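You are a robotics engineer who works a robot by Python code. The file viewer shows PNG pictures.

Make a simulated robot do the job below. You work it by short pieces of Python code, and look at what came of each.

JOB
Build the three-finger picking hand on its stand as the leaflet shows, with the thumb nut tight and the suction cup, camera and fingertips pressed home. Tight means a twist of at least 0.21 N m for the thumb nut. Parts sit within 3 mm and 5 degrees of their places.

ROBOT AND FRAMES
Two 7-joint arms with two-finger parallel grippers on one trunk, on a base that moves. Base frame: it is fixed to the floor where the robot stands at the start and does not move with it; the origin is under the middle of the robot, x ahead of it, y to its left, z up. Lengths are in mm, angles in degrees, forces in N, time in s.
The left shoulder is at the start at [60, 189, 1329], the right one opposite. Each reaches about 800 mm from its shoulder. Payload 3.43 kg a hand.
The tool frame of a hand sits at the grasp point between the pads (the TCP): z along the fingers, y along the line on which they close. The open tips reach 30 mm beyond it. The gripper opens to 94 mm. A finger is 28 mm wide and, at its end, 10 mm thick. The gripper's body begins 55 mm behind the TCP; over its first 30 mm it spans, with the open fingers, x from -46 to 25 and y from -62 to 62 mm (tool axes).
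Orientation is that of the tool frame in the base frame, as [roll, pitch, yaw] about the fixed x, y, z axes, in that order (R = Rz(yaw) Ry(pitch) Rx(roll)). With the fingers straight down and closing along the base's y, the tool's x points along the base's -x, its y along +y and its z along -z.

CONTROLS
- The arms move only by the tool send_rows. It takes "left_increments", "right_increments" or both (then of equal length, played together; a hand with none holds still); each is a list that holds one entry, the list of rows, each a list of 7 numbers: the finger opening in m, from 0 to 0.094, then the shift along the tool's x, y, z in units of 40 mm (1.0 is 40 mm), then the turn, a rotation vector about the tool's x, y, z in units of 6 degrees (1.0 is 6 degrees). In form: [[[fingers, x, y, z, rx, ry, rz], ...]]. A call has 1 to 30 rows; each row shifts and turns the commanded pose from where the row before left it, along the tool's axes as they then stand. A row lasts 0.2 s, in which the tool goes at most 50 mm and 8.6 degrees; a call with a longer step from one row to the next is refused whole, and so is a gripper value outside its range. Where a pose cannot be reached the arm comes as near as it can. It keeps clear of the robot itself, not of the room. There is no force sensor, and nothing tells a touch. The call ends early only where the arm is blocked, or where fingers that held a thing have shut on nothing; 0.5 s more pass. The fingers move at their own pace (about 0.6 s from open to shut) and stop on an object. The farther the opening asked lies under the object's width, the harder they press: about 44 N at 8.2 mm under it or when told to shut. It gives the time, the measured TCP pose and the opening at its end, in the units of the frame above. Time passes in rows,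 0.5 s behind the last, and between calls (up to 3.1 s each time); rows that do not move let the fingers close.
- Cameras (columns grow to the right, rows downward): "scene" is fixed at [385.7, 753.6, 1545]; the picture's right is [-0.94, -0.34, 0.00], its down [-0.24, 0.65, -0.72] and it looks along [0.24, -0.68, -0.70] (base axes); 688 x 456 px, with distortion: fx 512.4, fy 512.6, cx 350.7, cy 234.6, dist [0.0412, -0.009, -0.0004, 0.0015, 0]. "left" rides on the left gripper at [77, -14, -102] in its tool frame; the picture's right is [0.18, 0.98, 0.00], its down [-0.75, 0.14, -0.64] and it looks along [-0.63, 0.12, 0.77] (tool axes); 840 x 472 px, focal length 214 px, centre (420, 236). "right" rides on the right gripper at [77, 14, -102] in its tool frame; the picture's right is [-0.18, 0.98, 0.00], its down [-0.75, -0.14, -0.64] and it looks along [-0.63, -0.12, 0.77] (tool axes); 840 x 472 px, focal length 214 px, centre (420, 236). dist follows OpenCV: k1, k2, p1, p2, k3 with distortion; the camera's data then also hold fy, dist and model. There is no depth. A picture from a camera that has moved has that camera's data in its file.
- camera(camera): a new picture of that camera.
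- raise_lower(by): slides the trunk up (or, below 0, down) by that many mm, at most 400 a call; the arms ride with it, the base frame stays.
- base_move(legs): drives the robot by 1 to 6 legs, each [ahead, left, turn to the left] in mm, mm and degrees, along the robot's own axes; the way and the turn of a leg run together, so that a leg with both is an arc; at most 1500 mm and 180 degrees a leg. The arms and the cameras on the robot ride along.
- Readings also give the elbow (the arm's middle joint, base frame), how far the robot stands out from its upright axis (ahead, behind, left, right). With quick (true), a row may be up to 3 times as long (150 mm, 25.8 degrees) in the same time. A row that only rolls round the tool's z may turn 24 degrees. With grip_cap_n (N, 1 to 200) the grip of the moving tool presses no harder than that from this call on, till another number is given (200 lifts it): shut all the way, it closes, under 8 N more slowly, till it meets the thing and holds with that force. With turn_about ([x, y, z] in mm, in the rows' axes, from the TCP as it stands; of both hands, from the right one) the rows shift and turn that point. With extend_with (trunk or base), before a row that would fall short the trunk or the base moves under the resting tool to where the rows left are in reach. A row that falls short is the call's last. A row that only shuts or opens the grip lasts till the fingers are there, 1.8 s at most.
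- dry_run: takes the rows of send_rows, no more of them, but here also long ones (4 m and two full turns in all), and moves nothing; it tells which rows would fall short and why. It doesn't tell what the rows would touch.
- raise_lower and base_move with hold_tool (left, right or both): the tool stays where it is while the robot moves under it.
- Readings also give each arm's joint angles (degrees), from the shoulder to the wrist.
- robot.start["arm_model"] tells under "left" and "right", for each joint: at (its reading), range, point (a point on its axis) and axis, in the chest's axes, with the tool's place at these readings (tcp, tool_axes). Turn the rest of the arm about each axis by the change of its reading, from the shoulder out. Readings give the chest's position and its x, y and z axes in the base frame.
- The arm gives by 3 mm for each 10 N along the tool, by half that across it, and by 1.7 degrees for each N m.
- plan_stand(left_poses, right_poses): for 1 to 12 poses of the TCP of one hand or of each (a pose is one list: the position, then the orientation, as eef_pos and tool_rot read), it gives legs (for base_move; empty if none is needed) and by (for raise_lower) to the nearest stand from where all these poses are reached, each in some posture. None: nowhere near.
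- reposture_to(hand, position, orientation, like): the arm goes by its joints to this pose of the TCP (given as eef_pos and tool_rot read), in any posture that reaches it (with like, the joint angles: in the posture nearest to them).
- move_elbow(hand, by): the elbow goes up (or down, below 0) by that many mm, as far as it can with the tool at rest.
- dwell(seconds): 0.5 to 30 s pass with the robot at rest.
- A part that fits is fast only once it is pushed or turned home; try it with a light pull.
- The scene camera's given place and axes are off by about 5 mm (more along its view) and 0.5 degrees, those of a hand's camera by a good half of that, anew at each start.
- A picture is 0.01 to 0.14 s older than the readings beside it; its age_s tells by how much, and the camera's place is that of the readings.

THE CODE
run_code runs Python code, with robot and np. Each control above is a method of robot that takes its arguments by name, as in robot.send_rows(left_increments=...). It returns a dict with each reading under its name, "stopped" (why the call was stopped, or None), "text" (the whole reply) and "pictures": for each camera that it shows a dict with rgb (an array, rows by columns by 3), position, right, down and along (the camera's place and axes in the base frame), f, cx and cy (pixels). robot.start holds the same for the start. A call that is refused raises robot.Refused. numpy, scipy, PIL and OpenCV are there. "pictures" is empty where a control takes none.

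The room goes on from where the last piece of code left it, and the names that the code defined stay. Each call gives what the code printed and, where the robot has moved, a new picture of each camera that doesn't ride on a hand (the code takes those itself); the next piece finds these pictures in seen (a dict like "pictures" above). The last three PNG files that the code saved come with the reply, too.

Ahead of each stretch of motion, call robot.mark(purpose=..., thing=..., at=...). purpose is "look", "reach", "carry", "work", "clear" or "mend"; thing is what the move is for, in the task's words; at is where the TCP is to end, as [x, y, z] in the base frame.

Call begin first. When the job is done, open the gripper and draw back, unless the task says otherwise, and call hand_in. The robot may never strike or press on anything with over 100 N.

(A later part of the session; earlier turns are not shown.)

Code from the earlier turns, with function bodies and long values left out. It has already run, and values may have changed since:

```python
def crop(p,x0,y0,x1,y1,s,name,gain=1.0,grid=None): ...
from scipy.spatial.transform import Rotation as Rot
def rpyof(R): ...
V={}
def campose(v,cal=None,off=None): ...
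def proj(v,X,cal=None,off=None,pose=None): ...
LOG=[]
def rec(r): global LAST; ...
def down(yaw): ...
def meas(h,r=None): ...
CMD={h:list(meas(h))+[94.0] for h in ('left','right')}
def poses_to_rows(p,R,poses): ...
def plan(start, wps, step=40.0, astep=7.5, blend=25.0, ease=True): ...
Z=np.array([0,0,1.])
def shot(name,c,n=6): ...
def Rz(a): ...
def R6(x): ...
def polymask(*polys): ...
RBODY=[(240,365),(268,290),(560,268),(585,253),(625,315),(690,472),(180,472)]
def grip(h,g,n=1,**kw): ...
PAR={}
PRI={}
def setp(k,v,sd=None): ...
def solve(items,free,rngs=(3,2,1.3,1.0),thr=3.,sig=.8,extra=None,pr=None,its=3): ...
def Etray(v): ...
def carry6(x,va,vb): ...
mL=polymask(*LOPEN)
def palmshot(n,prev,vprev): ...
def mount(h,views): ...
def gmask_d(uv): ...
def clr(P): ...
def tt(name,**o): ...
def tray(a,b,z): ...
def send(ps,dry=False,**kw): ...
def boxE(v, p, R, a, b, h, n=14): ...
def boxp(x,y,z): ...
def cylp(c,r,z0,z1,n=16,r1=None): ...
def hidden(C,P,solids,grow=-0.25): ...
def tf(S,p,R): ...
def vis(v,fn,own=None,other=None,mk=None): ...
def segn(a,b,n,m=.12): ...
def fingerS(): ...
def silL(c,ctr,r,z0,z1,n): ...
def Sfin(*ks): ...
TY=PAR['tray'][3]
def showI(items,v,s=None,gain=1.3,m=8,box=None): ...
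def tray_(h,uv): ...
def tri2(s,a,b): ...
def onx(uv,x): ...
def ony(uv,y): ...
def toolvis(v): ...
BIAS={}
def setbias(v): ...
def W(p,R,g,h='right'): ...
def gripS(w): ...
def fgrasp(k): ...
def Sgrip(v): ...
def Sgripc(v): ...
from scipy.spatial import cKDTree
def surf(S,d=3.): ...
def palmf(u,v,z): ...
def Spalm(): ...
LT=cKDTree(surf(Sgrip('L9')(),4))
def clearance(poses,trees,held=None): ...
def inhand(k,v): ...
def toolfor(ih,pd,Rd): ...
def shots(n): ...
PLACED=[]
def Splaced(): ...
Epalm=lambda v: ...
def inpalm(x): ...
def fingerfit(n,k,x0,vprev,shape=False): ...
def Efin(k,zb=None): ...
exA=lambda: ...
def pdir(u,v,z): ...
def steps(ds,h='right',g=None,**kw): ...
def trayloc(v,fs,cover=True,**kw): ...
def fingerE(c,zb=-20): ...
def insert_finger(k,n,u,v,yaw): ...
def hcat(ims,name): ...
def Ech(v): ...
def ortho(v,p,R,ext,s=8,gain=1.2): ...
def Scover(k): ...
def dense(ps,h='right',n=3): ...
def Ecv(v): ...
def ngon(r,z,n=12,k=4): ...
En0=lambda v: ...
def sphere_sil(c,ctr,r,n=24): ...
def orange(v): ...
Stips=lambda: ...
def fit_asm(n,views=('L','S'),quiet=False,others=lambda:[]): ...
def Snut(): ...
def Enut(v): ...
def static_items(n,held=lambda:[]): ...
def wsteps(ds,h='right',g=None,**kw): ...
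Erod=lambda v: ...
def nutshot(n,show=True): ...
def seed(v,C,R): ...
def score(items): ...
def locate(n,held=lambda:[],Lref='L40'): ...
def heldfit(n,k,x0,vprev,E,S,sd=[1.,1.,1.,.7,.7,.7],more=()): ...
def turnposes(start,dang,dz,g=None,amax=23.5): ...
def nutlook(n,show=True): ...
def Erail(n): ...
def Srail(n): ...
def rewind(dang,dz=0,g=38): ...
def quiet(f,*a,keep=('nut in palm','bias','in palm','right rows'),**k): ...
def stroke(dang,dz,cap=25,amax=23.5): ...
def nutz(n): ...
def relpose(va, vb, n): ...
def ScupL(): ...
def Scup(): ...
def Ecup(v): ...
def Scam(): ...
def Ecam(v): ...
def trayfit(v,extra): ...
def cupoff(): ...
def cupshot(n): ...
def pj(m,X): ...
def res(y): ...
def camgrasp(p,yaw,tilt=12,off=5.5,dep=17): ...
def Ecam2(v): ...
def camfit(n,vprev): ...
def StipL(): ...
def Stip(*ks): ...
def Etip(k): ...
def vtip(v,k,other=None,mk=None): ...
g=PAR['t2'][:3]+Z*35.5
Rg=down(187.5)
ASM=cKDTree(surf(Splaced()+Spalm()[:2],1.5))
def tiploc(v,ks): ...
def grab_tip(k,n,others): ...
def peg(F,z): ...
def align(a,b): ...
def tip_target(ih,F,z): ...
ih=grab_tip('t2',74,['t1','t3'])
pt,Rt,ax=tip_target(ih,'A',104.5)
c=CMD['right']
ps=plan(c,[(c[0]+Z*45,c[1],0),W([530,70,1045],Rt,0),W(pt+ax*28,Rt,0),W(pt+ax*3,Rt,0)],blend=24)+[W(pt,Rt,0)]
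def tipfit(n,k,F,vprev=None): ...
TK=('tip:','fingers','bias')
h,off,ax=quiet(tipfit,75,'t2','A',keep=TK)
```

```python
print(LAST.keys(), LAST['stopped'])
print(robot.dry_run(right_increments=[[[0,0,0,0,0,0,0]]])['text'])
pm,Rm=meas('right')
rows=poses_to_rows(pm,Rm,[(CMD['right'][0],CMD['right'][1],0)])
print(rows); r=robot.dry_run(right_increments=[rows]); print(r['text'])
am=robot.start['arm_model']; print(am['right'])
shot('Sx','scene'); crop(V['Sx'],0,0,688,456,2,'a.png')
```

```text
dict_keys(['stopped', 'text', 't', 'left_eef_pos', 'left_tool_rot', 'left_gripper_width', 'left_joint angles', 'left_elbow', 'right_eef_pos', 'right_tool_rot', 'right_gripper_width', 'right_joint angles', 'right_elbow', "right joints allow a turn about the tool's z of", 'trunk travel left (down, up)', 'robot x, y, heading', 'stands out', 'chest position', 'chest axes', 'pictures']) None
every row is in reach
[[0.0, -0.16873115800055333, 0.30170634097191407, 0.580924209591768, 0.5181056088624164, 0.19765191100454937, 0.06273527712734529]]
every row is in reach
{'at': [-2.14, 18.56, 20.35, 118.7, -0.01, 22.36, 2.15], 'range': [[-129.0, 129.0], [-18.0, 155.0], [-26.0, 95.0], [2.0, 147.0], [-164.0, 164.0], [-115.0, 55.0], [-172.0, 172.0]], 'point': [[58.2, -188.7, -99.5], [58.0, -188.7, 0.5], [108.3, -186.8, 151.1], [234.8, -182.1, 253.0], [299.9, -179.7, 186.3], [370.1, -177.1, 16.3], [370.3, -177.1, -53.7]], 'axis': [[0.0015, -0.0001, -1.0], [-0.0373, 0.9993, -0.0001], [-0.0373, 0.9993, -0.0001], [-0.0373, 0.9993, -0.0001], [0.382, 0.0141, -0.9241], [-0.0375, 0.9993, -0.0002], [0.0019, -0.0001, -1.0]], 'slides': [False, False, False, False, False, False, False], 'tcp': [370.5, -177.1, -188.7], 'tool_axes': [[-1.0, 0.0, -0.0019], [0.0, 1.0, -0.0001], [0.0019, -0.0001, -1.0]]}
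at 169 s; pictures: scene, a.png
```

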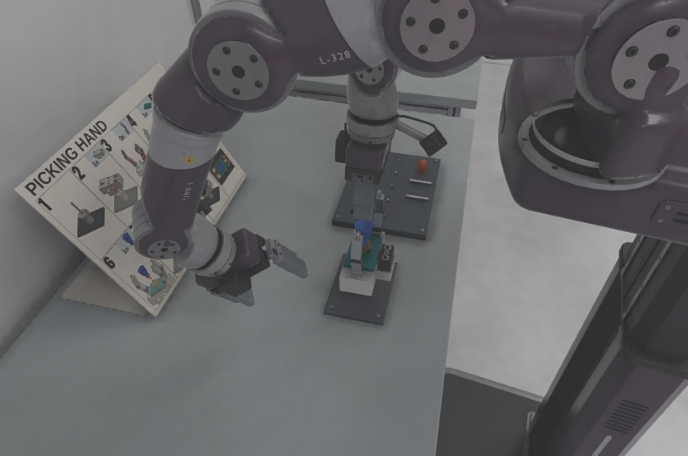

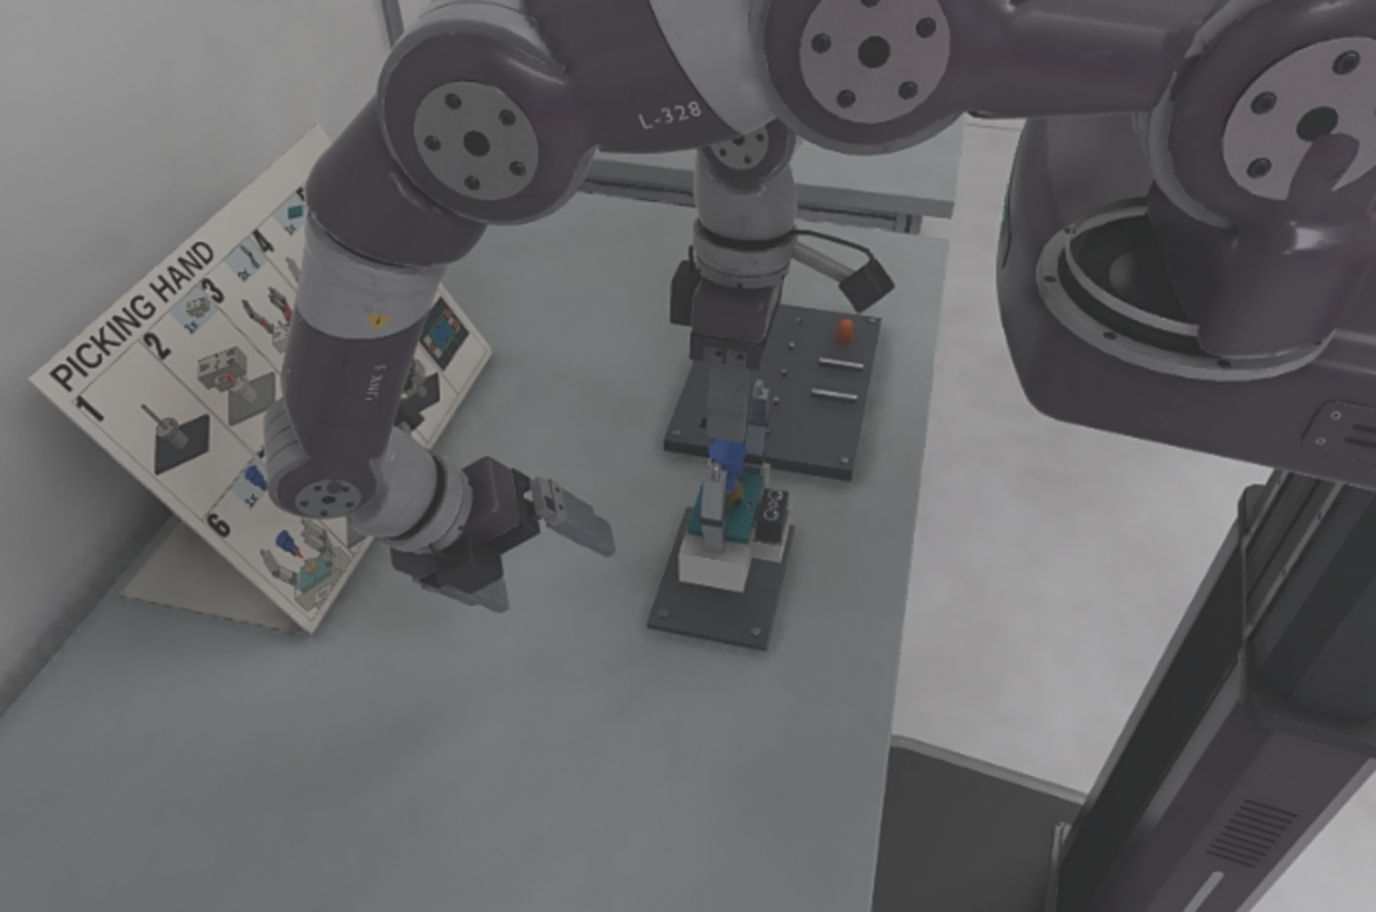

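```python
for l in LOG[-22:]:
    print(l.get('t'), l.get('right_eef_pos'), l.get('right_tool_rot'), l.get('right_joint angles'), l.get('chest position'))
r=robot.camera(camera='right'); print(r['text'])
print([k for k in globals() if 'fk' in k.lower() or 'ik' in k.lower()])
```

```text
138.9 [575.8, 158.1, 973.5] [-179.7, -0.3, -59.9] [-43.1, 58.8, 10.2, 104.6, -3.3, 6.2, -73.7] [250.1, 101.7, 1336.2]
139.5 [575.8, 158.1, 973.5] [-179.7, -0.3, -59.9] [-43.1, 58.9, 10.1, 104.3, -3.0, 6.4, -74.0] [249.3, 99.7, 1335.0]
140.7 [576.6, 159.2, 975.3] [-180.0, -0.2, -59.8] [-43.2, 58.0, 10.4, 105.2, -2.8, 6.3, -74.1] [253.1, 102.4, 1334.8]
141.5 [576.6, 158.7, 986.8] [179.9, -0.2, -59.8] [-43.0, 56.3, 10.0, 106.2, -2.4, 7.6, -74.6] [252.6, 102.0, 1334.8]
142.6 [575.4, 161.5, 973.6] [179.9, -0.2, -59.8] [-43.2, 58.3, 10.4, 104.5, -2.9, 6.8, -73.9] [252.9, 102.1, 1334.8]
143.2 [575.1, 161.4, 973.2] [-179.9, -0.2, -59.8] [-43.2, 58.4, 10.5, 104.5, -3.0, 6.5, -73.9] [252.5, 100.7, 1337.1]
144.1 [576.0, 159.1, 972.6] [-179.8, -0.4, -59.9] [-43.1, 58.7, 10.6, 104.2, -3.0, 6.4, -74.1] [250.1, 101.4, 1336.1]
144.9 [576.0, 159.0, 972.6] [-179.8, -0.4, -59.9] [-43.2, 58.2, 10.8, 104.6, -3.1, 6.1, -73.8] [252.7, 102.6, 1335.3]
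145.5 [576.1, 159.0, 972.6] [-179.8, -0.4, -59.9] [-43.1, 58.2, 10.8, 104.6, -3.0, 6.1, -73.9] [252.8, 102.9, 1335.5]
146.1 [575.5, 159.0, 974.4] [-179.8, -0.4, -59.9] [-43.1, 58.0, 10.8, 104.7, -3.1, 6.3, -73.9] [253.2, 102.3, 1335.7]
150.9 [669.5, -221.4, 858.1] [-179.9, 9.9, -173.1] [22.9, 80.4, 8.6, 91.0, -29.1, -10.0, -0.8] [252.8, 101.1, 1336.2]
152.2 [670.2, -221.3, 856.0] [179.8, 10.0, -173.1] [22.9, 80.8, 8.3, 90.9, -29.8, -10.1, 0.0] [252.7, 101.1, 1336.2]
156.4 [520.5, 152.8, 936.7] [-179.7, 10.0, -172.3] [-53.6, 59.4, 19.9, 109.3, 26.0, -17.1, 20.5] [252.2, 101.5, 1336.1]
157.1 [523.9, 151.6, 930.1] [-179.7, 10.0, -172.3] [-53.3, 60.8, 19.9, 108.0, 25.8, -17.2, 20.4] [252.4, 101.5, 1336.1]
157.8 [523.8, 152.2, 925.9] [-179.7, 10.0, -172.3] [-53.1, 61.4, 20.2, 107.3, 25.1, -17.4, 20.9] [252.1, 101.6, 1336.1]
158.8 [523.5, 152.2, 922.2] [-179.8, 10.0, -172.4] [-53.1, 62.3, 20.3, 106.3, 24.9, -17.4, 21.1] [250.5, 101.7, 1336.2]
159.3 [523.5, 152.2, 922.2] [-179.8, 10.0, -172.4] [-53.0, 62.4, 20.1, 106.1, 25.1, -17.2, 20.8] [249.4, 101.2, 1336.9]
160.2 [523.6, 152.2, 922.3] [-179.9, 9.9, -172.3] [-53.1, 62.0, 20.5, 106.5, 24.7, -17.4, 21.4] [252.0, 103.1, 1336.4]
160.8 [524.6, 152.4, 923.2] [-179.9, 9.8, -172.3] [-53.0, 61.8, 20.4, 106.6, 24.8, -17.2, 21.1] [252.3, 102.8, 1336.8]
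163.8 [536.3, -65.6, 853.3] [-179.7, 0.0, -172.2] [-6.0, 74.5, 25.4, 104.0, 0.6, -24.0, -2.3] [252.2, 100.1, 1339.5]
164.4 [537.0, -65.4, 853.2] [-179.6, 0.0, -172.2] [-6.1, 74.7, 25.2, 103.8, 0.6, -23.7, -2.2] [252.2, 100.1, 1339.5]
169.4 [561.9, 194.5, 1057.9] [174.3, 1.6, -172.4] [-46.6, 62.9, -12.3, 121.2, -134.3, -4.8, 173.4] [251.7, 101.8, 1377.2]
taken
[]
at 169 s; pictures: none, as the robot has not moved
```

```python
from scipy.optimize import least_squares
AM=robot.start['arm_model']
def FK(h,q,chest=None,axes=None,full=False):
    m=AM[h]; chest=np.array(LAST['chest position'] if chest is None else chest,float); A=np.array(LAST['chest axes'] if axes is None else axes,float).T
    R=np.eye(3); t=np.zeros(3); pts=[]
    for i in range(7):
        p=np.array(m['point'][i]); a=np.array(m['axis'][i]); a=a/np.linalg.norm(a)
        pts.append(chest+A@(R@p+t))
        Q=Rot.from_rotvec(a*np.radians(q[i]-m['at'][i])).as_matrix()
        t=t+R@(p-Q@p); R=R@Q
    p=chest+A@(R@np.array(m['tcp'])+t); Rt=A@R@np.array(m['tool_axes']).T
    Rt=Rot.from_matrix(Rt).as_matrix()
    return (p,Rt,pts) if full else (p,Rt)
for l in (LOG[-1],LOG[-2],LOG[-5],LOG[-13]):
    p,R=FK('right',l['right_joint angles'],l['chest position'],l['chest axes']); print(p-np.array(l['right_eef_pos']),rpyof(R),l['right_tool_rot'])
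def IKp(h,p,R,q0,j6=None,chest=None):
    def f(q):
        a,b=FK(h,q,chest); r=np.r_[a-p,10*np.degrees(Rot.from_matrix(b@R.T).as_rotvec()),1e-3*(q-q0)]
        return r if j6 is None else np.r_[r,q[5]-j6]
    return least_squares(f,np.array(q0,float)).x
pt,Rt,ax=tip_target(ih,'A',110); print(pt,rpyof(Rt))
q0=np.array(LAST['right_joint angles'])
for j6 in (10,15,20,25,30):
    q=IKp('right',pt,Rt,np.array([-50,50,10,105,5,15,35.]),j6); print(j6,q,FK('right',q,full=True)[2][2:5])
print(FK('left',LAST['left_joint angles'],full=True)[2])
# history of the posture
for l in LOG[::4]:
    if l.get('right_joint angles'): print(l['t'],l['right_eef_pos'],l['right_joint angles'],l['chest position'][2])
```

```text
[-2.75 -0.29 -1.1 ] [ 174.4     1.56 -172.33] [174.3, 1.6, -172.4]
[-1.8  -0.32  0.38] [-179.74   -0.06 -172.25] [-179.6, 0.0, -172.2]
[-1.94  0.84  0.71] [-179.76    9.91 -172.4 ] [-179.9, 9.9, -172.3]
[ 0.01 -0.21  0.77] [-179.79   -0.32  -59.93] [-179.8, -0.4, -59.9]
[ 567.42  209.55 1043.71] [ 177.58   -0.11 -172.5 ]
10 [-48.02  66.57 -12.33 113.22  10.21  11.09  30.53] [array([ 407.21,   21.5 , 1440.79]), array([ 507.01,  132.45, 1505.11]), array([ 542.2 ,  171.45, 1428.08])]
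15 [-48.02  46.74  26.66  90.12   7.58  15.    33.22] [array([ 387.14,   -0.75, 1486.52]), array([ 495.57,  119.72, 1498.28]), array([ 534.22,  162.55, 1425.03])]
20 [-48.02  36.58  47.16  74.74   5.73  20.    35.16] [array([ 373.11,  -16.33, 1505.24]), array([ 481.21,  103.74, 1487.71]), array([ 524.  ,  151.18, 1419.81])]
25 [-48.02  29.58  62.42  61.47   4.63  25.    36.34] [array([ 362.24,  -28.4 , 1515.87]), array([ 467.55,   88.55, 1475.33]), array([ 514.15,  140.23, 1413.28])]
30 [-48.02  24.51  75.1   48.84   3.92  30.    37.15] [array([ 353.89,  -37.67, 1522.27]), array([ 454.69,   74.23, 1461.24]), array([ 504.73,  129.75, 1405.5 ])]
[array([ 309.69,  290.52, 1277.24]), array([ 309.71,  290.68, 1377.24]), array([ 462.72,  329.15, 1395.01]), array([ 613.87,  367.05, 1348.86]), array([ 679.12,  383.31, 1284.25]), array([ 752.75,  401.51, 1116.68]), array([ 728.03,  369.84, 1059.35])]
2.6 [623.0, -76.2, 1138.2] [-2.2, 18.5, 20.4, 118.7, 0.0, 22.4, 2.2] 1328.6
11.3 [625.0, -76.2, 1139.3] [-2.2, 18.6, 20.4, 118.7, 0.0, 22.4, 2.2] 1327.4
16.7 [623.1, -76.8, 1138.0] [-2.2, 18.6, 20.4, 118.6, 0.0, 22.4, 2.1] 1328.0
25.5 [566.5, 216.6, 1013.3] [-50.4, 46.5, 22.8, 91.6, -1.7, 19.2, -45.2] 1329.0
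29.9 [567.5, 214.6, 983.6] [-49.6, 50.5, 23.8, 89.1, 0.2, 16.5, -47.2] 1329.0
39.0 [567.2, 102.1, 1012.0] [-36.6, 36.7, 32.1, 104.9, -1.5, 6.6, 120.4] 1328.9
45.7 [681.3, -141.0, 922.6] [8.1, 59.6, 24.8, 86.9, 1.1, 8.5, -16.2] 1328.6
52.2 [596.7, 104.4, 994.9] [-34.2, 43.0, 28.3, 100.4, -3.8, 8.1, 120.1] 1329.6
58.4 [567.7, -129.1, 855.5] [8.9, 48.5, 67.4, 68.5, 3.1, -4.4, 120.9] 1329.4
65.0 [574.0, 160.0, 928.0] [-43.4, 43.9, 54.1, 68.2, -0.8, 14.0, 126.7] 1329.0
71.1 [575.4, -39.4, 857.7] [-10.5, 45.4, 74.2, 60.2, -18.4, 0.4, 16.9] 1329.0
80.5 [576.1, 160.4, 959.5] [-43.0, 54.9, 18.4, 99.2, 0.1, 7.5, -162.2] 1325.6
86.0 [575.6, 160.2, 948.9] [-43.2, 55.8, 20.9, 95.8, 0.3, 7.7, 167.5] 1325.9
98.3 [575.1, 161.4, 944.3] [-43.0, 56.1, 23.6, 93.2, 1.7, 7.3, -164.1] 1331.9
114.8 [576.1, 160.4, 945.6] [-43.1, 52.4, 31.0, 87.9, 1.4, 8.7, -163.7] 1331.4
125.4 [575.0, 160.2, 944.0] [-43.1, 52.7, 30.6, 88.2, -0.7, 8.6, -155.9] 1331.3
136.1 [576.0, 160.8, 984.4] [-43.3, 56.8, 9.7, 106.2, -2.6, 7.3, -74.2] 1335.3
139.5 [575.8, 158.1, 973.5] [-43.1, 58.9, 10.1, 104.3, -3.0, 6.4, -74.0] 1335.0
143.2 [575.1, 161.4, 973.2] [-43.2, 58.4, 10.5, 104.5, -3.0, 6.5, -73.9] 1337.1
146.1 [575.5, 159.0, 974.4] [-43.1, 58.0, 10.8, 104.7, -3.1, 6.3, -73.9] 1335.7
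157.1 [523.9, 151.6, 930.1] [-53.3, 60.8, 19.9, 108.0, 25.8, -17.2, 20.4] 1336.1
160.2 [523.6, 152.2, 922.3] [-53.1, 62.0, 20.5, 106.5, 24.7, -17.4, 21.4] 1336.4
169.4 [561.9, 194.5, 1057.9] [-46.6, 62.9, -12.3, 121.2, -134.3, -4.8, 173.4] 1377.2
at 169 s; pictures: none, as the robot has not moved
```

```python
off0=toolvis('R75')[0]-FK('right',q0)[0]
for zh in (110,116):
  pt,Rt,ax=tip_target(ih,'A',zh)
  for j6 in (13,15,18,20):
    q1=IKp('right',pt-off0,Rt,np.array([-50,50,10,105,5,15,35.]),j6)
    P=[FK('right',q0+(q1-q0)*s) for s in np.linspace(0,1,11)]
    tb=np.array([p+off0+R@ih[0] for p,R in P])-peg('A',101)[0]
    print(zh,j6,q1); print(np.round(tb.T,0))
```

```text
110 13 [-48.34  50.13  19.98  95.42   8.69  13.    32.4 ]
[[ -4.   8.  19.  28.  34.  37.  37.  32.  23.  12.   0.]
 [-13.  -4.   1.   2.   0.  -3.  -7. -10. -10.  -7.  -0.]
 [ 24.  24.  23.  23.  22.  20.  18.  16.  13.  11.   9.]]
110 15 [-48.34  44.72  30.61  88.18   7.54  15.    33.58]
[[ -4.  10.  22.  33.  40.  43.  42.  37.  27.  14.   0.]
 [-13.  -3.   2.   4.   2.  -2.  -6. -10. -11.  -8.  -0.]
 [ 24.  24.  24.  24.  23.  22.  19.  17.  14.  11.   9.]]
110 18 [-48.34  38.55  42.95  78.98   6.31  18.    34.86]
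[[ -4.  13.  28.  40.  49.  52.  51.  44.  32.  17.   0.]
 [-13.  -1.   5.   6.   4.  -1.  -6. -10. -11.  -8.  -0.]
 [ 24.  24.  25.  25.  25.  23.  21.  18.  15.  11.   9.]]
110 20 [-48.34  35.18  49.89  73.4    5.7   20.    35.51]
[[ -4.  15.  31.  45.  54.  58.  57.  49.  36.  19.   0.]
 [-13.  -0.   6.   8.   5.   0.  -6. -10. -11.  -9.  -0.]
 [ 24.  25.  26.  26.  26.  25.  22.  19.  15.  11.   9.]]
116 13 [-48.31  50.66  16.91  97.96   8.69  13.    32.36]
[[ -4.   8.  18.  27.  34.  37.  36.  31.  23.  12.   0.]
 [-13.  -4.   0.   1.  -0.  -4.  -7. -10. -11.  -8.  -1.]
 [ 24.  24.  24.  24.  24.  23.  22.  20.  18.  16.  15.]]
116 15 [-48.31  44.82  28.33  90.36   7.55  15.    33.54]
[[ -4.   9.  22.  32.  40.  43.  42.  36.  27.  14.   0.]
 [-13.  -3.   2.   3.   1.  -3.  -7. -10. -11.  -8.  -1.]
 [ 24.  25.  25.  26.  25.  24.  23.  21.  18.  16.  15.]]
116 18 [-48.31  38.34  41.18  80.97   6.32  18.    34.83]
[[ -4.  12.  27.  40.  48.  52.  50.  44.  32.  17.   0.]
 [-13.  -2.   4.   5.   3.  -1.  -7. -11. -12.  -9.  -1.]
 [ 24.  25.  26.  27.  27.  26.  25.  22.  19.  17.  15.]]
116 20 [-48.31  34.83  48.31  75.33   5.71  20.    35.47]
[[ -4.  14.  31.  45.  54.  58.  56.  49.  36.  19.   0.]
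 [-13.  -1.   6.   7.   4.  -1.  -6. -11. -12.  -9.  -1.]
 [ 24.  25.  27.  28.  29.  28.  26.  23.  20.  17.  15.]]
at 169 s; pictures: none, as the robot has not moved
```

```python
BIAS['right']=(np.array([-.4,.3,1.9]),np.eye(3))
pt,Rt,ax=tip_target(ih,'A',110); w=W(pt,Rt,0)
robot.mark(purpose='mend',thing='fingertip',at=[float(a) for a in w[0]])
r=rec(robot.reposture_to(hand='right',position=[float(a) for a in w[0]],orientation=[float(a) for a in rpyof(w[1])],like=[-48.3,38.5,43.,79.,6.3,18.,34.9]))
print(r['text']); CMD['right']=[w[0],w[1],0]; LOG[-1]['right_cmd']=tuple(CMD['right'])
p,R=meas('right'); print(p-w[0],np.degrees(Rot.from_matrix(R@w[1].T).as_rotvec()))
```

```text
t: 171.3
left_eef_pos: [683.6, 308.7, 948.1]
left_tool_rot: [146.8, -11.8, -55.4]
left_gripper_width: 94.2
left_joint angles: [14.0, 83.5, 10.6, 61.5, 25.1, 55.9, 86.9]
left_elbow: [614.6, 364.9, 1351.9]
right_eef_pos: [562.7, 194.7, 1057.3]
right_tool_rot: [174.3, 1.6, -172.5]
right_gripper_width: 16.6
right_joint angles: [-46.5, 62.8, -12.3, 121.3, -134.2, -4.8, 173.4]
right_elbow: [507.2, 120.0, 1524.8]
trunk travel left (down, up): [-951.0, 39.0]
robot x, y, heading: [251.1, 100.2, 0.1]
stands out: [565.0, 251.0, 360.0, 280.0]
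chest position: [251.2, 102.1, 1377.9]
chest axes: [[1.0, -0.0001, -0.002], [0.0001, 1.0, -0.0013], [0.002, 0.0013, 1.0]]
[ -5.12 -14.55  15.49] [ 3.47 -1.27  0.04]
at 171 s; pictures: scene
```

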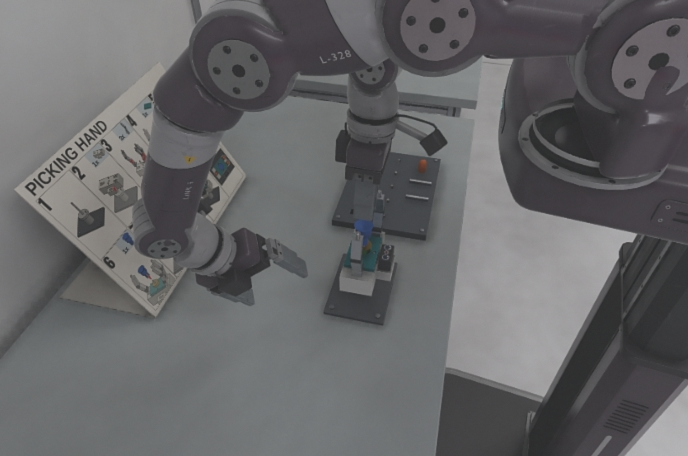

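```python
print({k:v for k,v in r.items() if k not in('pictures','text')})
for rows in ([[0,0,0,0,0,0,1]]*5,[[0,0,0,0,0,0,-1]]*5,[[0,0,-1,0,0,0,0]]*2,[[0,0,1,0,0,0,0]]*3,[[0,0,.25,0,0,0,0]]*12,[[0,0,0,-1,0,0,0]]*2,[[0,0,0,1,0,0,0]]*2):
    print(rows[0],len(rows),robot.dry_run(right_increments=[rows])['text'])
a=FK('right',LAST['right_joint angles'],full=True)[2]; b=FK('left',LAST['left_joint angles'],full=True)[2]
print(np.round([[np.linalg.norm(x-y) for y in b] for x in a]))
```

```text
{'stopped': None, 't': 171.3, 'left_eef_pos': [683.6, 308.7, 948.1], 'left_tool_rot': [146.8, -11.8, -55.4], 'left_gripper_width': 94.2, 'left_joint angles': [14.0, 83.5, 10.6, 61.5, 25.1, 55.9, 86.9], 'left_elbow': [614.6, 364.9, 1351.9], 'right_eef_pos': [562.7, 194.7, 1057.3], 'right_tool_rot': [174.3, 1.6, -172.5], 'right_gripper_width': 16.6, 'right_joint angles': [-46.5, 62.8, -12.3, 121.3, -134.2, -4.8, 173.4], 'right_elbow': [507.2, 120.0, 1524.8], 'trunk travel left (down, up)': [-951.0, 39.0], 'robot x, y, heading': [251.1, 100.2, 0.1], 'stands out': [565.0, 251.0, 360.0, 280.0], 'chest position': [251.2, 102.1, 1377.9], 'chest axes': [[1.0, -0.0001, -0.002], [0.0001, 1.0, -0.0013], [0.002, 0.0013, 1.0]]}
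[0, 0, 0, 0, 0, 0, 1] 5 right hand would fall short: row 3, 5 (row 3: joint 7 at its end (1 is at the shoulder); short by 2.0 mm and 3.0 degrees; another posture of the arm reaches the last pose; with extend_with the robot looks for a place from which the rows are in reach)
[0, 0, 0, 0, 0, 0, -1] 5 every row is in reach
[0, 0, -1, 0, 0, 0, 0] 2 every row is in reach
[0, 0, 1, 0, 0, 0, 0] 3 right hand would fall short: row 1, 2, 3 (row 1: joint 7 at its end (1 is at the shoulder); short by 32.0 mm and 0.0 degrees; no clear posture reaches the last pose from here; it does with the base 0.0 mm ahead and 100.0 to the left; it does with the tool turned by [-2.0, 15.0, 2.0] degrees about the base axes; with extend_with the robot looks for a place from which the rows are in reach)
[0, 0, 0.25, 0, 0, 0, 0] 12 right hand would fall short: row 2, 3, 4, 5, 6, 7, 8, 10, 11, 12 (row 2: joint 7 at its end (1 is at the shoulder); short by 12.0 mm and 0.0 degrees; no clear posture reaches the last pose from here; it does with the base 0.0 mm ahead and 100.0 to the left; it does with the tool turned by [-2.0, 15.0, 2.0] degrees about the base axes; with extend_with the robot looks for a place from which the rows are in reach)
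[0, 0, 0, -1, 0, 0, 0] 2 right hand would fall short: row 1, 2 (row 1: joint 7 at its end (1 is at the shoulder); short by 24.0 mm and 0.0 degrees; another posture of the arm reaches the last pose; with extend_with the robot looks for a place from which the rows are in reach)
[0, 0, 0, 1, 0, 0, 0] 2 every row is in reach
[[378. 391. 458. 551. 598. 679. 657.]
 [391. 378. 443. 547. 605. 709. 696.]
 [339. 301. 323. 420. 486. 616. 617.]
 [359. 299. 249. 320. 395. 552. 572.]
 [314. 275. 196. 244. 312. 462. 479.]
 [274. 297. 226. 220. 244. 334. 330.]
 [285. 329. 269. 250. 254. 304. 287.]]
at 171 s; pictures: scene
```

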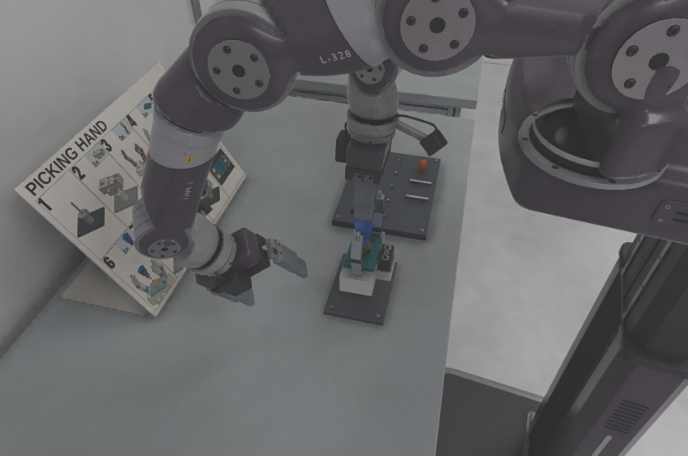

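```python
for dy in (10,20,30,40,50,60,70,80,100):
    print(dy,robot.dry_run(right_increments=[[[0,0,dy/40,0,0,0,0]]])['text'][:330])
def segd(a,b,c,d):
    s=np.linspace(0,1,41)[:,None]; A=a+(b-a)*s; B=c+(d-c)*s; return np.linalg.norm(A[:,None]-B[None],axis=2).min()
def armgap(qr,ql,chest=None):
    pr,_,a=FK('right',qr,chest,full=True); pl,_,b=FK('left',ql,chest,full=True); a=a+[pr]; b=b+[pl]
    return np.array([[segd(a[i],a[i+1],b[j],b[j+1]) for j in range(1,7)] for i in range(1,7)])
print(np.round(armgap(LAST['right_joint angles'],LAST['left_joint angles'])))
for l in LOG[-24:]:
    print(l['t'],round(armgap(l['right_joint angles'],l['left_joint angles'],l['chest position']).min()),l['left_eef_pos'],l['left_joint angles'])
q1=np.array([-48.3,38.5,43.,79.,6.3,18.,34.9])
print([round(armgap(q0+(q1-q0)*s,LAST['left_joint angles']).min()) for s in np.linspace(0,1,11)])
shot('Lx','left'); crop(V['Lx'],0,0,840,472,2,'a.png')
```

```text
10 every row is in reach
20 right hand would fall short: row 1 (row 1: joint 7 at its end (1 is at the shoulder); short by 12.0 mm and 0.0 degrees; another posture of the arm reaches the last pose; with extend_with the robot looks for a place from which the rows are in reach)
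30 right hand would fall short: row 1 (row 1: joint 7 at its end (1 is at the shoulder); short by 22.0 mm and 0.0 degrees; another posture of the arm reaches the last pose; with extend_with the robot looks for a place from which the rows are in reach)
40 right hand would fall short: row 1 (row 1: joint 7 at its end (1 is at the shoulder); short by 32.0 mm and 0.0 degrees; another posture of the arm reaches the last pose; with extend_with the robot looks for a place from which the rows are in reach)
50 right hand would fall short: row 1 (row 1: joint 7 at its end (1 is at the shoulder); short by 43.0 mm and 0.0 degrees; another posture of the arm reaches the last pose; with extend_with the robot looks for a place from which the rows are in reach)
60 right hand would fall short: row 1 (row 1: joint 7 at its end (1 is at the shoulder); short by 52.0 mm and 0.0 degrees; another posture of the arm reaches the last pose; with extend_with the robot looks for a place from which the rows are in reach)
70 right hand would fall short: row 1 (row 1: joint 7 at its end (1 is at the shoulder); short by 62.0 mm and 0.0 degrees; another posture of the arm reaches the last pose; with extend_with the robot looks for a place from which the rows are in reach)
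80 right hand would fall short: row 1 (row 1: joint 7 at its end (1 is at the shoulder); short by 72.0 mm and 0.0 degrees; another posture of the arm reaches the last pose; with extend_with the robot looks for a place from which the rows are in reach)
100 right hand would fall short: row 1 (row 1: joint 7 at its end (1 is at the shoulder); short by 93.0 mm and 0.0 degrees; another posture of the arm reaches the last pose; with extend_with the robot looks for a place from which the rows are in reach)
[[299. 323. 420. 486. 615. 617.]
 [249. 249. 320. 395. 552. 572.]
 [196. 196. 244. 312. 462. 479.]
 [188. 183. 211. 244. 329. 330.]
 [226. 207. 220. 244. 287. 284.]
 [269. 245. 248. 253. 243. 199.]]
138.1 185 [681.9, 308.6, 948.4] [14.0, 75.4, 11.4, 68.9, 25.2, 55.8, 86.8]
138.9 185 [682.0, 309.0, 950.5] [14.1, 75.6, 11.3, 68.7, 25.1, 56.0, 86.9]
139.5 184 [681.5, 308.7, 950.8] [14.0, 75.7, 11.2, 68.6, 25.1, 56.0, 86.9]
140.7 186 [682.2, 308.6, 949.4] [14.0, 75.2, 11.4, 69.2, 25.2, 55.7, 86.8]
141.5 188 [681.9, 308.4, 949.1] [14.1, 75.3, 11.4, 69.1, 25.2, 55.8, 86.8]
142.6 185 [682.0, 308.5, 949.0] [14.1, 75.3, 11.4, 69.1, 25.2, 55.7, 86.8]
143.2 184 [680.9, 309.4, 950.1] [14.0, 75.4, 11.4, 69.0, 25.2, 55.8, 86.8]
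144.1 185 [682.6, 308.9, 947.7] [14.1, 75.7, 11.3, 68.7, 25.1, 56.0, 86.9]
144.9 185 [683.0, 309.6, 950.1] [14.0, 75.3, 11.4, 69.0, 25.1, 55.8, 86.8]
145.5 185 [682.8, 309.5, 950.2] [14.0, 75.3, 11.4, 69.1, 25.2, 55.8, 86.8]
146.1 185 [683.0, 309.1, 950.1] [14.0, 75.3, 11.4, 69.1, 25.2, 55.8, 86.8]
150.9 378 [683.0, 308.2, 949.2] [14.1, 75.3, 11.4, 69.1, 25.2, 55.7, 86.7]
152.2 378 [683.0, 308.2, 949.2] [14.1, 75.3, 11.4, 69.1, 25.2, 55.7, 86.7]
156.4 168 [681.6, 309.7, 949.0] [14.0, 75.4, 11.4, 69.0, 25.2, 55.8, 86.8]
157.1 170 [681.8, 309.7, 949.0] [14.0, 75.3, 11.4, 69.0, 25.2, 55.8, 86.8]
157.8 171 [681.6, 309.8, 949.0] [14.0, 75.4, 11.4, 69.0, 25.2, 55.8, 86.9]
158.8 171 [681.7, 308.3, 949.0] [14.0, 75.6, 11.3, 68.7, 25.1, 55.9, 86.9]
159.3 171 [681.2, 308.1, 949.2] [14.1, 75.7, 11.2, 68.6, 25.1, 56.0, 86.9]
160.2 171 [682.7, 309.2, 949.0] [14.0, 75.3, 11.3, 69.0, 25.1, 55.8, 86.9]
160.8 171 [682.7, 308.9, 949.0] [14.0, 75.3, 11.4, 69.0, 25.2, 55.8, 86.9]
163.8 376 [683.5, 308.3, 949.1] [14.1, 75.4, 12.7, 67.5, 25.1, 55.9, 86.8]
164.4 376 [683.5, 308.3, 949.1] [14.1, 75.4, 12.7, 67.5, 25.1, 55.9, 86.8]
169.4 182 [684.2, 310.0, 948.1] [14.1, 83.5, 10.6, 61.5, 25.1, 55.9, 86.9]
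171.3 183 [683.6, 308.7, 948.1] [14.0, 83.5, 10.6, 61.5, 25.1, 55.9, 86.9]
[182, 179, 174, 167, 163, 163, 165, 168, 171, 172, 174]
at 171 s; pictures: scene, a.png
```

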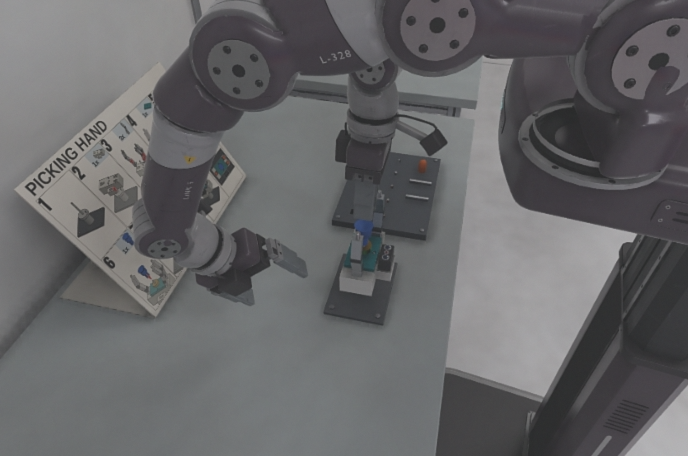

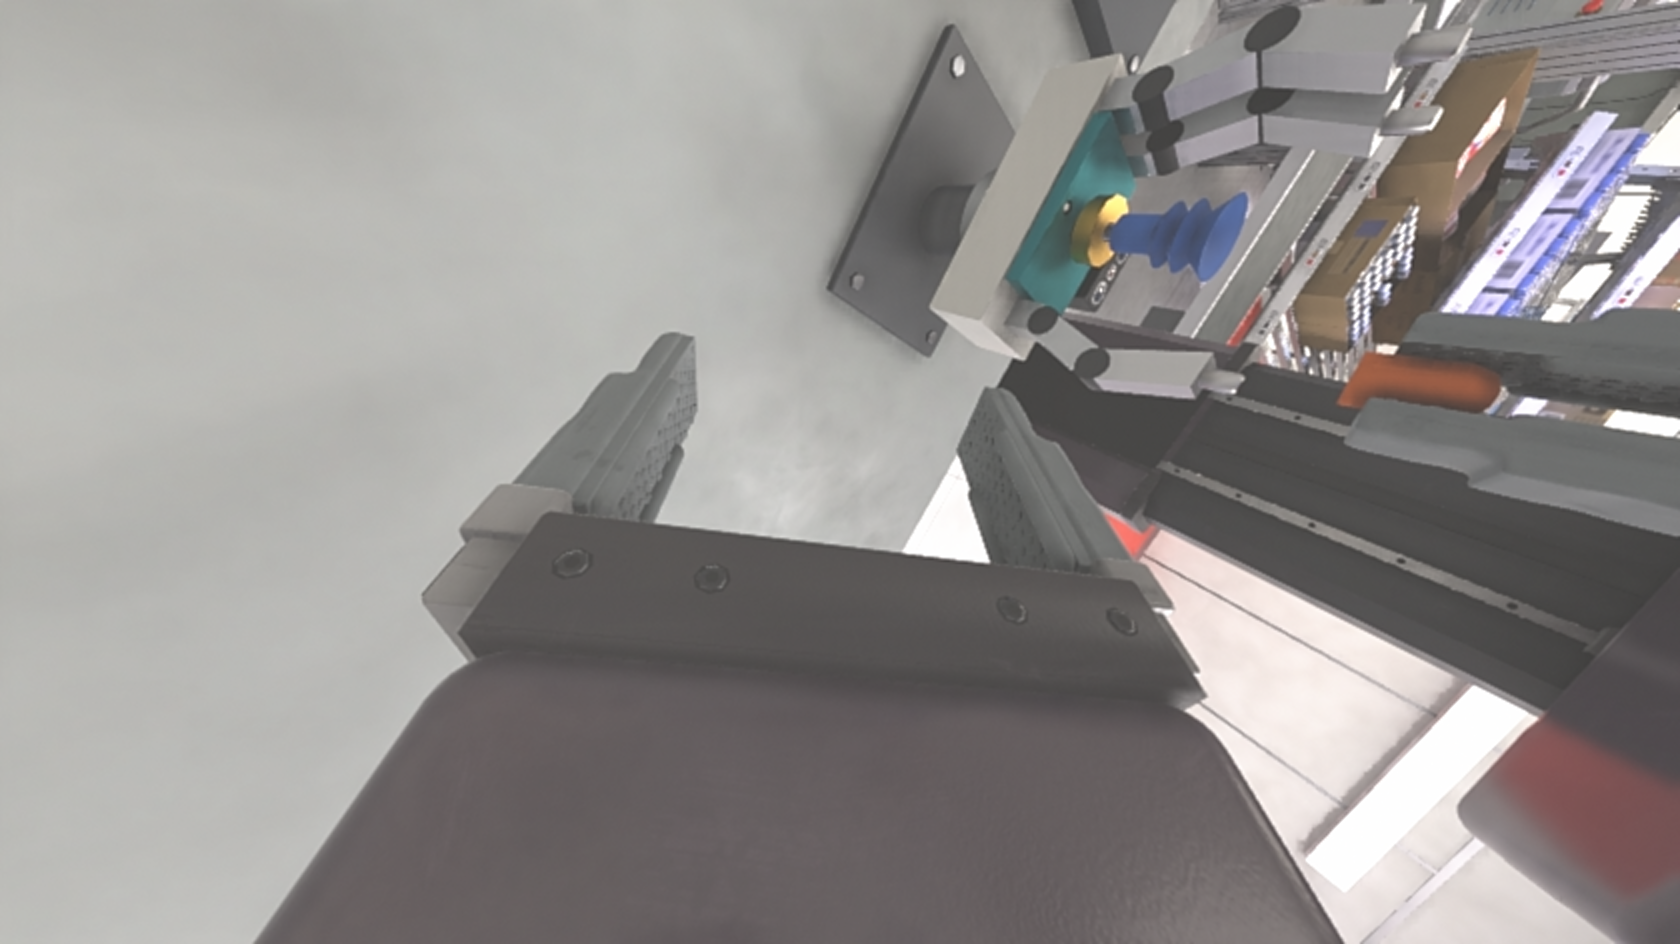

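```python
for i,l in enumerate(LOG):
    ex=[s for s in l['text'].split('\n') if s.split(':')[0] not in l]
    if l.get('stopped') or ex: print(i,l['t'],l.get('stopped'),ex)
for i,l in enumerate(LOG):
    for h in ('left','right'):
        if h+'_cmd' in l:
            d=np.array(l[h+'_eef_pos'])-l[h+'_cmd'][0]
            if np.linalg.norm(d)>12: print(i,l['t'],h,d,l[h+'_joint angles'],l['chest position'],l['trunk travel left (down, up)'])
print(set(k for l in LOG for k in l))
print([(l['t'],l['trunk travel left (down, up)'],l['chest position'][2]) for l in LOG[-6:]])
print([m for m in dir(robot) if not m.startswith('_')])
```

```text
9 19.9 left [-10.3 -13.    9.5] [14.1, 73.8, 12.0, 69.9, 25.1, 55.8, 86.8] [253.5, 101.1, 1329.1] [-901.0, 89.0]
68 139.5 right [-0.69 -0.52 12.5 ] [-43.1, 58.9, 10.1, 104.3, -3.0, 6.4, -74.0] [249.3, 99.7, 1335.0] [-908.0, 82.0]
88 169.4 right [ -5.4  -15.16  21.73] [-46.6, 62.9, -12.3, 121.2, -134.3, -4.8, 173.4] [251.7, 101.8, 1377.2] [-908.0, 82.0]
89 171.3 right [ -5.12 -14.55  15.49] [-46.5, 62.8, -12.3, 121.3, -134.2, -4.8, 173.4] [251.2, 102.1, 1377.9] [-951.0, 39.0]
{'right_gripper_width', 'right_cmd', 'left_joint angles', 't', 'trunk travel left (down, up)', 'stands out', 'stopped', 'right_tool_rot', 'robot x, y, heading', 'left_elbow', 'left hand out of reach, approached as far as the arm can', 'left_gripper_width', 'chest axes', "right joints allow a turn about the tool's z of", 'chest position', 'text', 'right_joint angles', 'right_elbow', 'left_tool_rot', 'right_eef_pos', 'left_eef_pos', 'left_cmd', "left joints allow a turn about the tool's z of"}
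[(160.2, [-908.0, 82.0], 1336.4), (160.8, [-908.0, 82.0], 1336.8), (163.8, [-908.0, 82.0], 1339.5), (164.4, [-908.0, 82.0], 1339.5), (169.4, [-908.0, 82.0], 1377.2), (171.3, [-951.0, 39.0], 1377.9)]
['Refused', 'start']
at 171 s; pictures: none, as the robot has not moved
```

```python
pm,Rm=meas('right')
robot.mark(purpose='mend',thing='fingertip',at=[float(a) for a in pm])
r=rec(robot.send_rows(right_increments=[[[0,0,0,0,0,0,-1.2],[0,0,0,0,0,0,-1.3]]]))
print(r['stopped']); print(r['text'])
```

```text
None
t: 172.5
left_eef_pos: [683.5, 308.4, 948.3]
left_tool_rot: [146.8, -11.8, -55.5]
left_gripper_width: 94.2
left_joint angles: [14.0, 89.0, 2.5, 64.9, 25.4, 55.2, 86.5]
left_elbow: [615.2, 366.0, 1353.6]
right_eef_pos: [562.8, 194.3, 1057.5]
right_tool_rot: [175.1, 2.7, -157.5]
right_gripper_width: 16.6
right_joint angles: [-46.5, 64.1, -11.3, 119.8, -128.0, -4.4, 152.1]
right_elbow: [508.6, 122.8, 1525.4]
right joints allow a turn about the tool's z of: [20.0, -360.0]
trunk travel left (down, up): [-961.0, 29.0]
robot x, y, heading: [251.1, 100.1, 0.1]
stands out: [565.0, 251.0, 360.0, 280.0]
chest position: [252.6, 102.5, 1387.9]
chest axes: [[1.0, -0.0001, -0.0019], [0.0001, 1.0, -0.0012], [0.0019, 0.0012, 1.0]]
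at 172 s; pictures: scene
```

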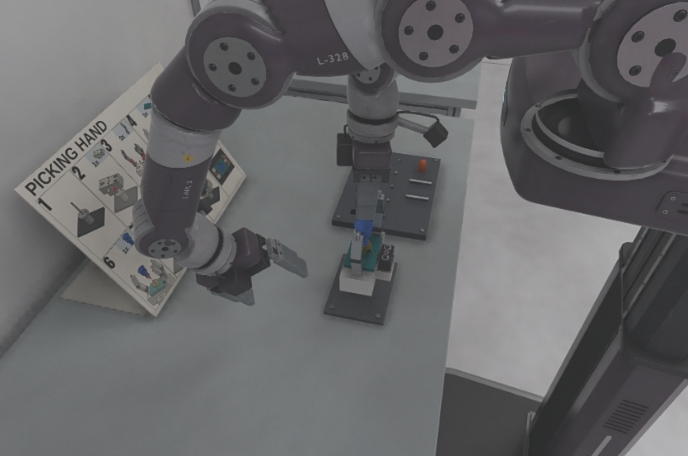

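```python
def tip_target(ih,F,z,yaw=202.5):
    p,ax=peg(F,z); R=down(yaw); R=align(R@ih[1][:,2],ax)@R; return p-R@ih[0],R,ax
CMD['right']=list(meas('right'))+[0]
pt,Rt,ax=tip_target(ih,'A',110); w=W(pt,Rt,0); q0=np.array(LAST['right_joint angles'])
q1=IKp('right',w[0]-off0,w[1],np.array([-50,40,40,80,5,15,20.]),17); print(q1)
P=[FK('right',q0+(q1-q0)*s) for s in np.linspace(0,1,11)]
print(np.round((np.array([p+off0+R@ih[0] for p,R in P])-peg('A',101)[0]).T))
robot.mark(purpose='mend',thing='fingertip',at=[float(a) for a in w[0]])
r=rec(robot.reposture_to(hand='right',position=[float(a) for a in w[0]],orientation=[float(a) for a in rpyof(w[1])],like=[float(a) for a in q1]))
print(r['stopped'],r['text'])
p,R=meas('right'); print(p-w[0],np.degrees(Rot.from_matrix(R@w[1].T).as_rotvec()))
CMD['right']=[w[0],w[1],0] if np.linalg.norm(p-w[0])<4 else [p,R,0]
```

```text
[-48.29  40.3   43.87  77.32   6.51  17.    19.58]
[[ -2.  13.  27.  39.  46.  49.  47.  41.  30.  16.   0.]
 [-12.  -2.   3.   4.   2.  -2.  -7. -10. -11.  -8.  -1.]
 [ 25.  25.  25.  25.  24.  22.  19.  16.  13.   9.   7.]]
Traceback (most recent call last):
  File "code104", line 9, in <module>
    r=rec(robot.reposture_to(hand='right',position=[float(a) for a in w[0]],orientation=[float(a) for a in rpyof(w[1])],like=[float(a) for a in q1]))
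          ~~~~~~~~~~~~~~~~~~^^^^^^^^^^^^^^^^^^^^^^^^^^^^^^^^^^^^^^^^^^^^^^^^^^^^^^^^^^^^^^^^^^^^^^^^^^^^^^^^^^^^^^^^^^^^^^^^^^^^^^^^^^^^^^^^^^^^^^^^
Refused: it found no way there; nothing moved
at 172 s; pictures: scene
```

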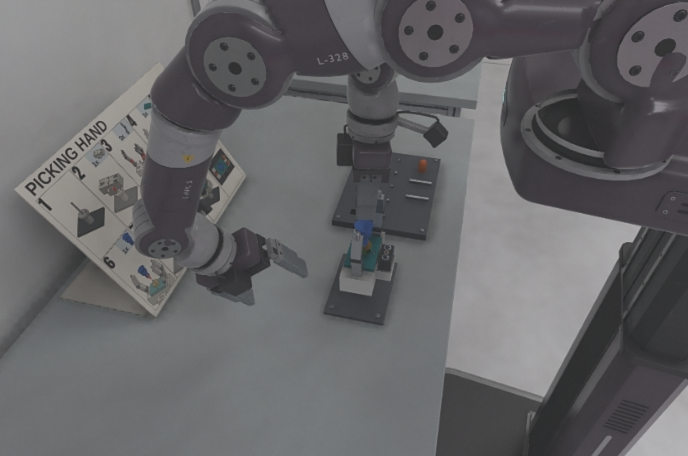

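```python
CMD['right']=list(meas('right'))+[0]
def dr(poses,h='right'): return robot.dry_run(**{h+'_increments':[poses_to_rows(CMD[h][0],CMD[h][1],poses)]})['text']
for F in 'ABC':
    for z in (110,80):
        pt,Rt,ax=tip_target(ih,F,z); w=W(pt,Rt,0); print(F,z,dr([w])[:300],'|',dr(plan(CMD['right'],[w],step=10,astep=1.5))[:300])
for dy in (20,40,60,80,100,120,150):
    print(dy,dr([(CMD['right'][0]+[0,dy,0],down(202.5),0)])[:330])
```

```text
A 110 right hand would fall short: row 1 (row 1: the arm can't take that pose from this posture; short by 18.0 mm and 3.0 degrees; another posture of the arm reaches the last pose; with extend_with the robot looks for a place from which the rows are in reach) | right hand would fall short: row 3 (row 3: joint 7 at its end (1 is at the shoulder); short by 7.0 mm and 1.0 degrees; another posture of the arm reaches the last pose; with extend_with the robot looks for a place from which the rows are in reach)
A 80 right hand would fall short: row 1 (row 1: joint 7 at its end (1 is at the shoulder); short by 24.0 mm and 2.0 degrees; another posture of the arm reaches the last pose; with extend_with the robot looks for a place from which the rows are in reach) | right hand would fall short: row 4, 5, 6 (row 4: joint 7 at its end (1 is at the shoulder); short by 4.0 mm and 0.0 degrees; another posture of the arm reaches the last pose; with extend_with the robot looks for a place from which the rows are in reach)
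B 110 right hand would fall short: row 1 (row 1: joint 7 at its end (1 is at the shoulder); short by 40.0 mm and 4.0 degrees; another posture of the arm reaches the last pose; with extend_with the robot looks for a place from which the rows are in reach) | right hand would fall short: row 7 (row 7: joint 7 at its end (1 is at the shoulder); short by 7.0 mm and 1.0 degrees; another posture of the arm reaches the last pose; with extend_with the robot looks for a place from which the rows are in reach)
B 80 every row is in reach | every row is in reach
C 110 right hand would fall short: row 1 (row 1: joint 7 at its end (1 is at the shoulder); short by 53.0 mm and 5.0 degrees; another posture of the arm reaches the last pose; with extend_with the robot looks for a place from which the rows are in reach) | right hand would fall short: row 6, 7, 8, 9, 10 (row 6: joint 7 at its end (1 is at the shoulder); short by 7.0 mm and 1.0 degrees; another posture of the arm reaches the last pose; with extend_with the robot looks for a place from which the rows are in reach)
C 80 right hand would fall short: row 1 (row 1: joint 7 at its end (1 is at the shoulder); short by 48.0 mm and 4.0 degrees; another posture of the arm reaches the last pose; with extend_with the robot looks for a place from which the rows are in reach) | right hand would fall short: row 8, 10, 11, 13 (row 8: joint 7 at its end (1 is at the shoulder); short by 8.0 mm and 1.0 degrees; another posture of the arm reaches the last pose; with extend_with the robot looks for a place from which the rows are in reach)
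20 right hand would fall short: row 1 (row 1: the arm can't take that pose from this posture; short by 18.0 mm and 5.0 degrees; another posture of the arm reaches the last pose; with extend_with the robot looks for a place from which the rows are in reach)
40 right hand would fall short: row 1 (row 1: the arm can't take that pose from this posture; short by 36.0 mm and 5.0 degrees; another posture of the arm reaches the last pose; with extend_with the robot looks for a place from which the rows are in reach)
60 right hand would fall short: row 1 (row 1: joint 7 at its end (1 is at the shoulder); short by 52.0 mm and 5.0 degrees; another posture of the arm reaches the last pose; with extend_with the robot looks for a place from which the rows are in reach)
80 right hand would fall short: row 1 (row 1: joint 7 at its end (1 is at the shoulder); short by 70.0 mm and 5.0 degrees; another posture of the arm reaches the last pose; with extend_with the robot looks for a place from which the rows are in reach)
100 right hand would fall short: row 1 (row 1: joint 7 at its end (1 is at the shoulder); short by 89.0 mm and 5.0 degrees; another posture of the arm reaches the last pose; with extend_with the robot looks for a place from which the rows are in reach)
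120 right hand would fall short: row 1 (row 1: joint 7 at its end (1 is at the shoulder); short by 108.0 mm and 5.0 degrees; no clear posture reaches the last pose from here; it does with the base 71.0 mm ahead and 71.0 to the left; it does with the tool turned by [6.0, 14.0, 0.0] degrees about the base axes; with extend_with the ro
150 right hand would fall short: row 1 (row 1: joint 7 at its end (1 is at the shoulder); short by 136.0 mm and 5.0 degrees; no clear posture reaches the last pose from here; it does with the base 71.0 mm ahead and 71.0 to the left; it does with the tool turned by [6.0, 14.0, 0.0] degrees about the base axes; with extend_with the ro
at 172 s; pictures: scene
```

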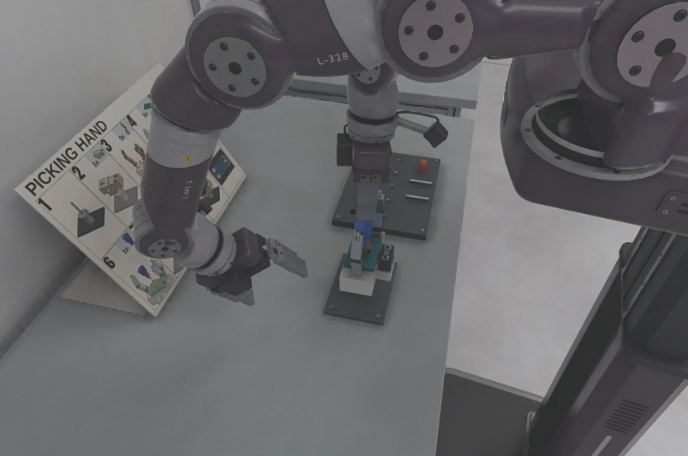

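```python
q0=np.array(LAST['right_joint angles']); pF,RF=FK('right',q0); pm,Rm=meas('right'); offp=pm-pF; offR=Rm@RF.T
pt,Rt,ax=tip_target(ih,'A',108); w=W(pt,Rt,0)
tb0=pm+Rm@ih[0]; tb1=w[0]+w[1]@ih[0]
seq=[(-105,-5,.03),(-80,-5.5,.08),(-55,-6,.15),(-30,-6,.22),(-10,-6,.3),(0,-6,.38),(0,2,.55),(0,8,.75)]
ps=[];q=q0.copy()
for j5,j6,s in seq:
    tb=tb0+(tb1-tb0)*np.array([s,s,s*s])
    def f(x):
        qq=np.array([x[0],x[1],q0[2],x[2],j5,j6,x[3]]); p,R=FK('right',qq); R=offR@R; p=p+offp
        return np.r_[p+R@ih[0]-tb,100*Rot.from_matrix(R@Rt.T).as_rotvec()[2]]
    x=least_squares(f,[q[0],q[1],q[3],q[6]+q[4]-j5]).x; q=np.array([x[0],x[1],q0[2],x[2],j5,j6,x[3]]); p,R=FK('right',q)
    ps.append((p+offp,offR@R,0)); print(q,ps[-1][0],rpyof(ps[-1][1]),round(armgap(q,LAST['left_joint angles']).min()))
ps+=plan(ps[-1],[w],step=6,astep=2,ease=False)
rows=poses_to_rows(pm,Rm,ps); print(np.round(rows,2))
print(dr(ps))
for sg in (1,-1):
    print(robot.dry_run(right_increments=[rows+[[0,0,0,0,0,0,sg*3.33]]*12])['text'][:200])
clearance(dense(ps),{'asm':ASM,'left':LT})
```

```text
[ -45.66   64.09  -11.3   120.46 -105.     -5.    128.41] [ 563.16  193.79 1057.37] [ 173.58    2.92 -157.63] 186
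[-45.34  64.05 -11.3  121.49 -80.    -5.5  103.06] [ 563.08  193.65 1057.15] [ 172.56    3.88 -157.71] 190
[-45.71  64.01 -11.3  122.58 -55.    -6.    78.33] [ 562.61  194.15 1056.76] [ 172.42    5.35 -157.78] 189
[-46.97  64.   -11.3  123.28 -30.    -6.    54.46] [ 561.76  195.35 1056.26] [ 173.59    6.96 -157.78] 184
[-48.26  64.11 -11.3  123.4  -10.    -6.    35.65] [ 561.16  196.9  1055.51] [ 175.      8.1  -157.71] 178
[-48.97  64.31 -11.3  123.18   0.    -6.    26.32] [ 561.06  198.26 1054.53] [ 175.78    8.6  -157.66] 174
[-49.1   65.19 -11.3  118.52   0.     2.    26.51] [ 563.5   202.36 1052.1 ] [ 177.66    4.83 -157.51] 167
[-49.25  66.63 -11.3  114.29   0.     8.    26.71] [ 565.68  206.42 1047.62] [ 179.09    1.95 -157.48] 160
[[ 0.   -0.   -0.02  0.   -0.25 -0.04  0.02]
 [ 0.    0.   -0.    0.01 -0.17 -0.16 -0.01]
 [ 0.    0.01  0.01  0.01 -0.02 -0.24 -0.02]
 [ 0.    0.01  0.03  0.02  0.2  -0.27 -0.03]
 [ 0.    0.    0.04  0.02  0.23 -0.19 -0.03]
 [ 0.   -0.01  0.03  0.03  0.13 -0.08 -0.02]
 [ 0.   -0.09  0.07  0.08  0.31  0.63  0.01]
 [ 0.   -0.08  0.07  0.12  0.24  0.48  0.01]
 [ 0.   -0.04  0.02  0.1  -0.12  0.12  0.01]
 [ 0.   -0.04  0.02  0.1  -0.12  0.12  0.01]]
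every row is in reach
right hand would fall short: row 19, 20, 21, 22 (row 19: joint 7 at its end (1 is at the shoulder); short by 1.0 mm and 18.0 degrees; another posture of the arm reaches the last pose; with extend_with
right hand would fall short: row 21, 22 (row 21: joint 7 at its end (1 is at the shoulder); short by 1.0 mm and 20.0 degrees; another posture of the arm reaches the last pose; with extend_with the rob
asm [29 29 29 29 29 29 29 29 29 28 28 28 28 27 27 26 26 26 25 24 23 21 19 18 16 15 14 13 11 10]
left [103 103 103 103 103 102 102 102 102 102 101 101 101 100 100 100  99  99  97  96  95  93  92  90  89  89  88  87  86  85]
at 172 s; pictures: scene
```

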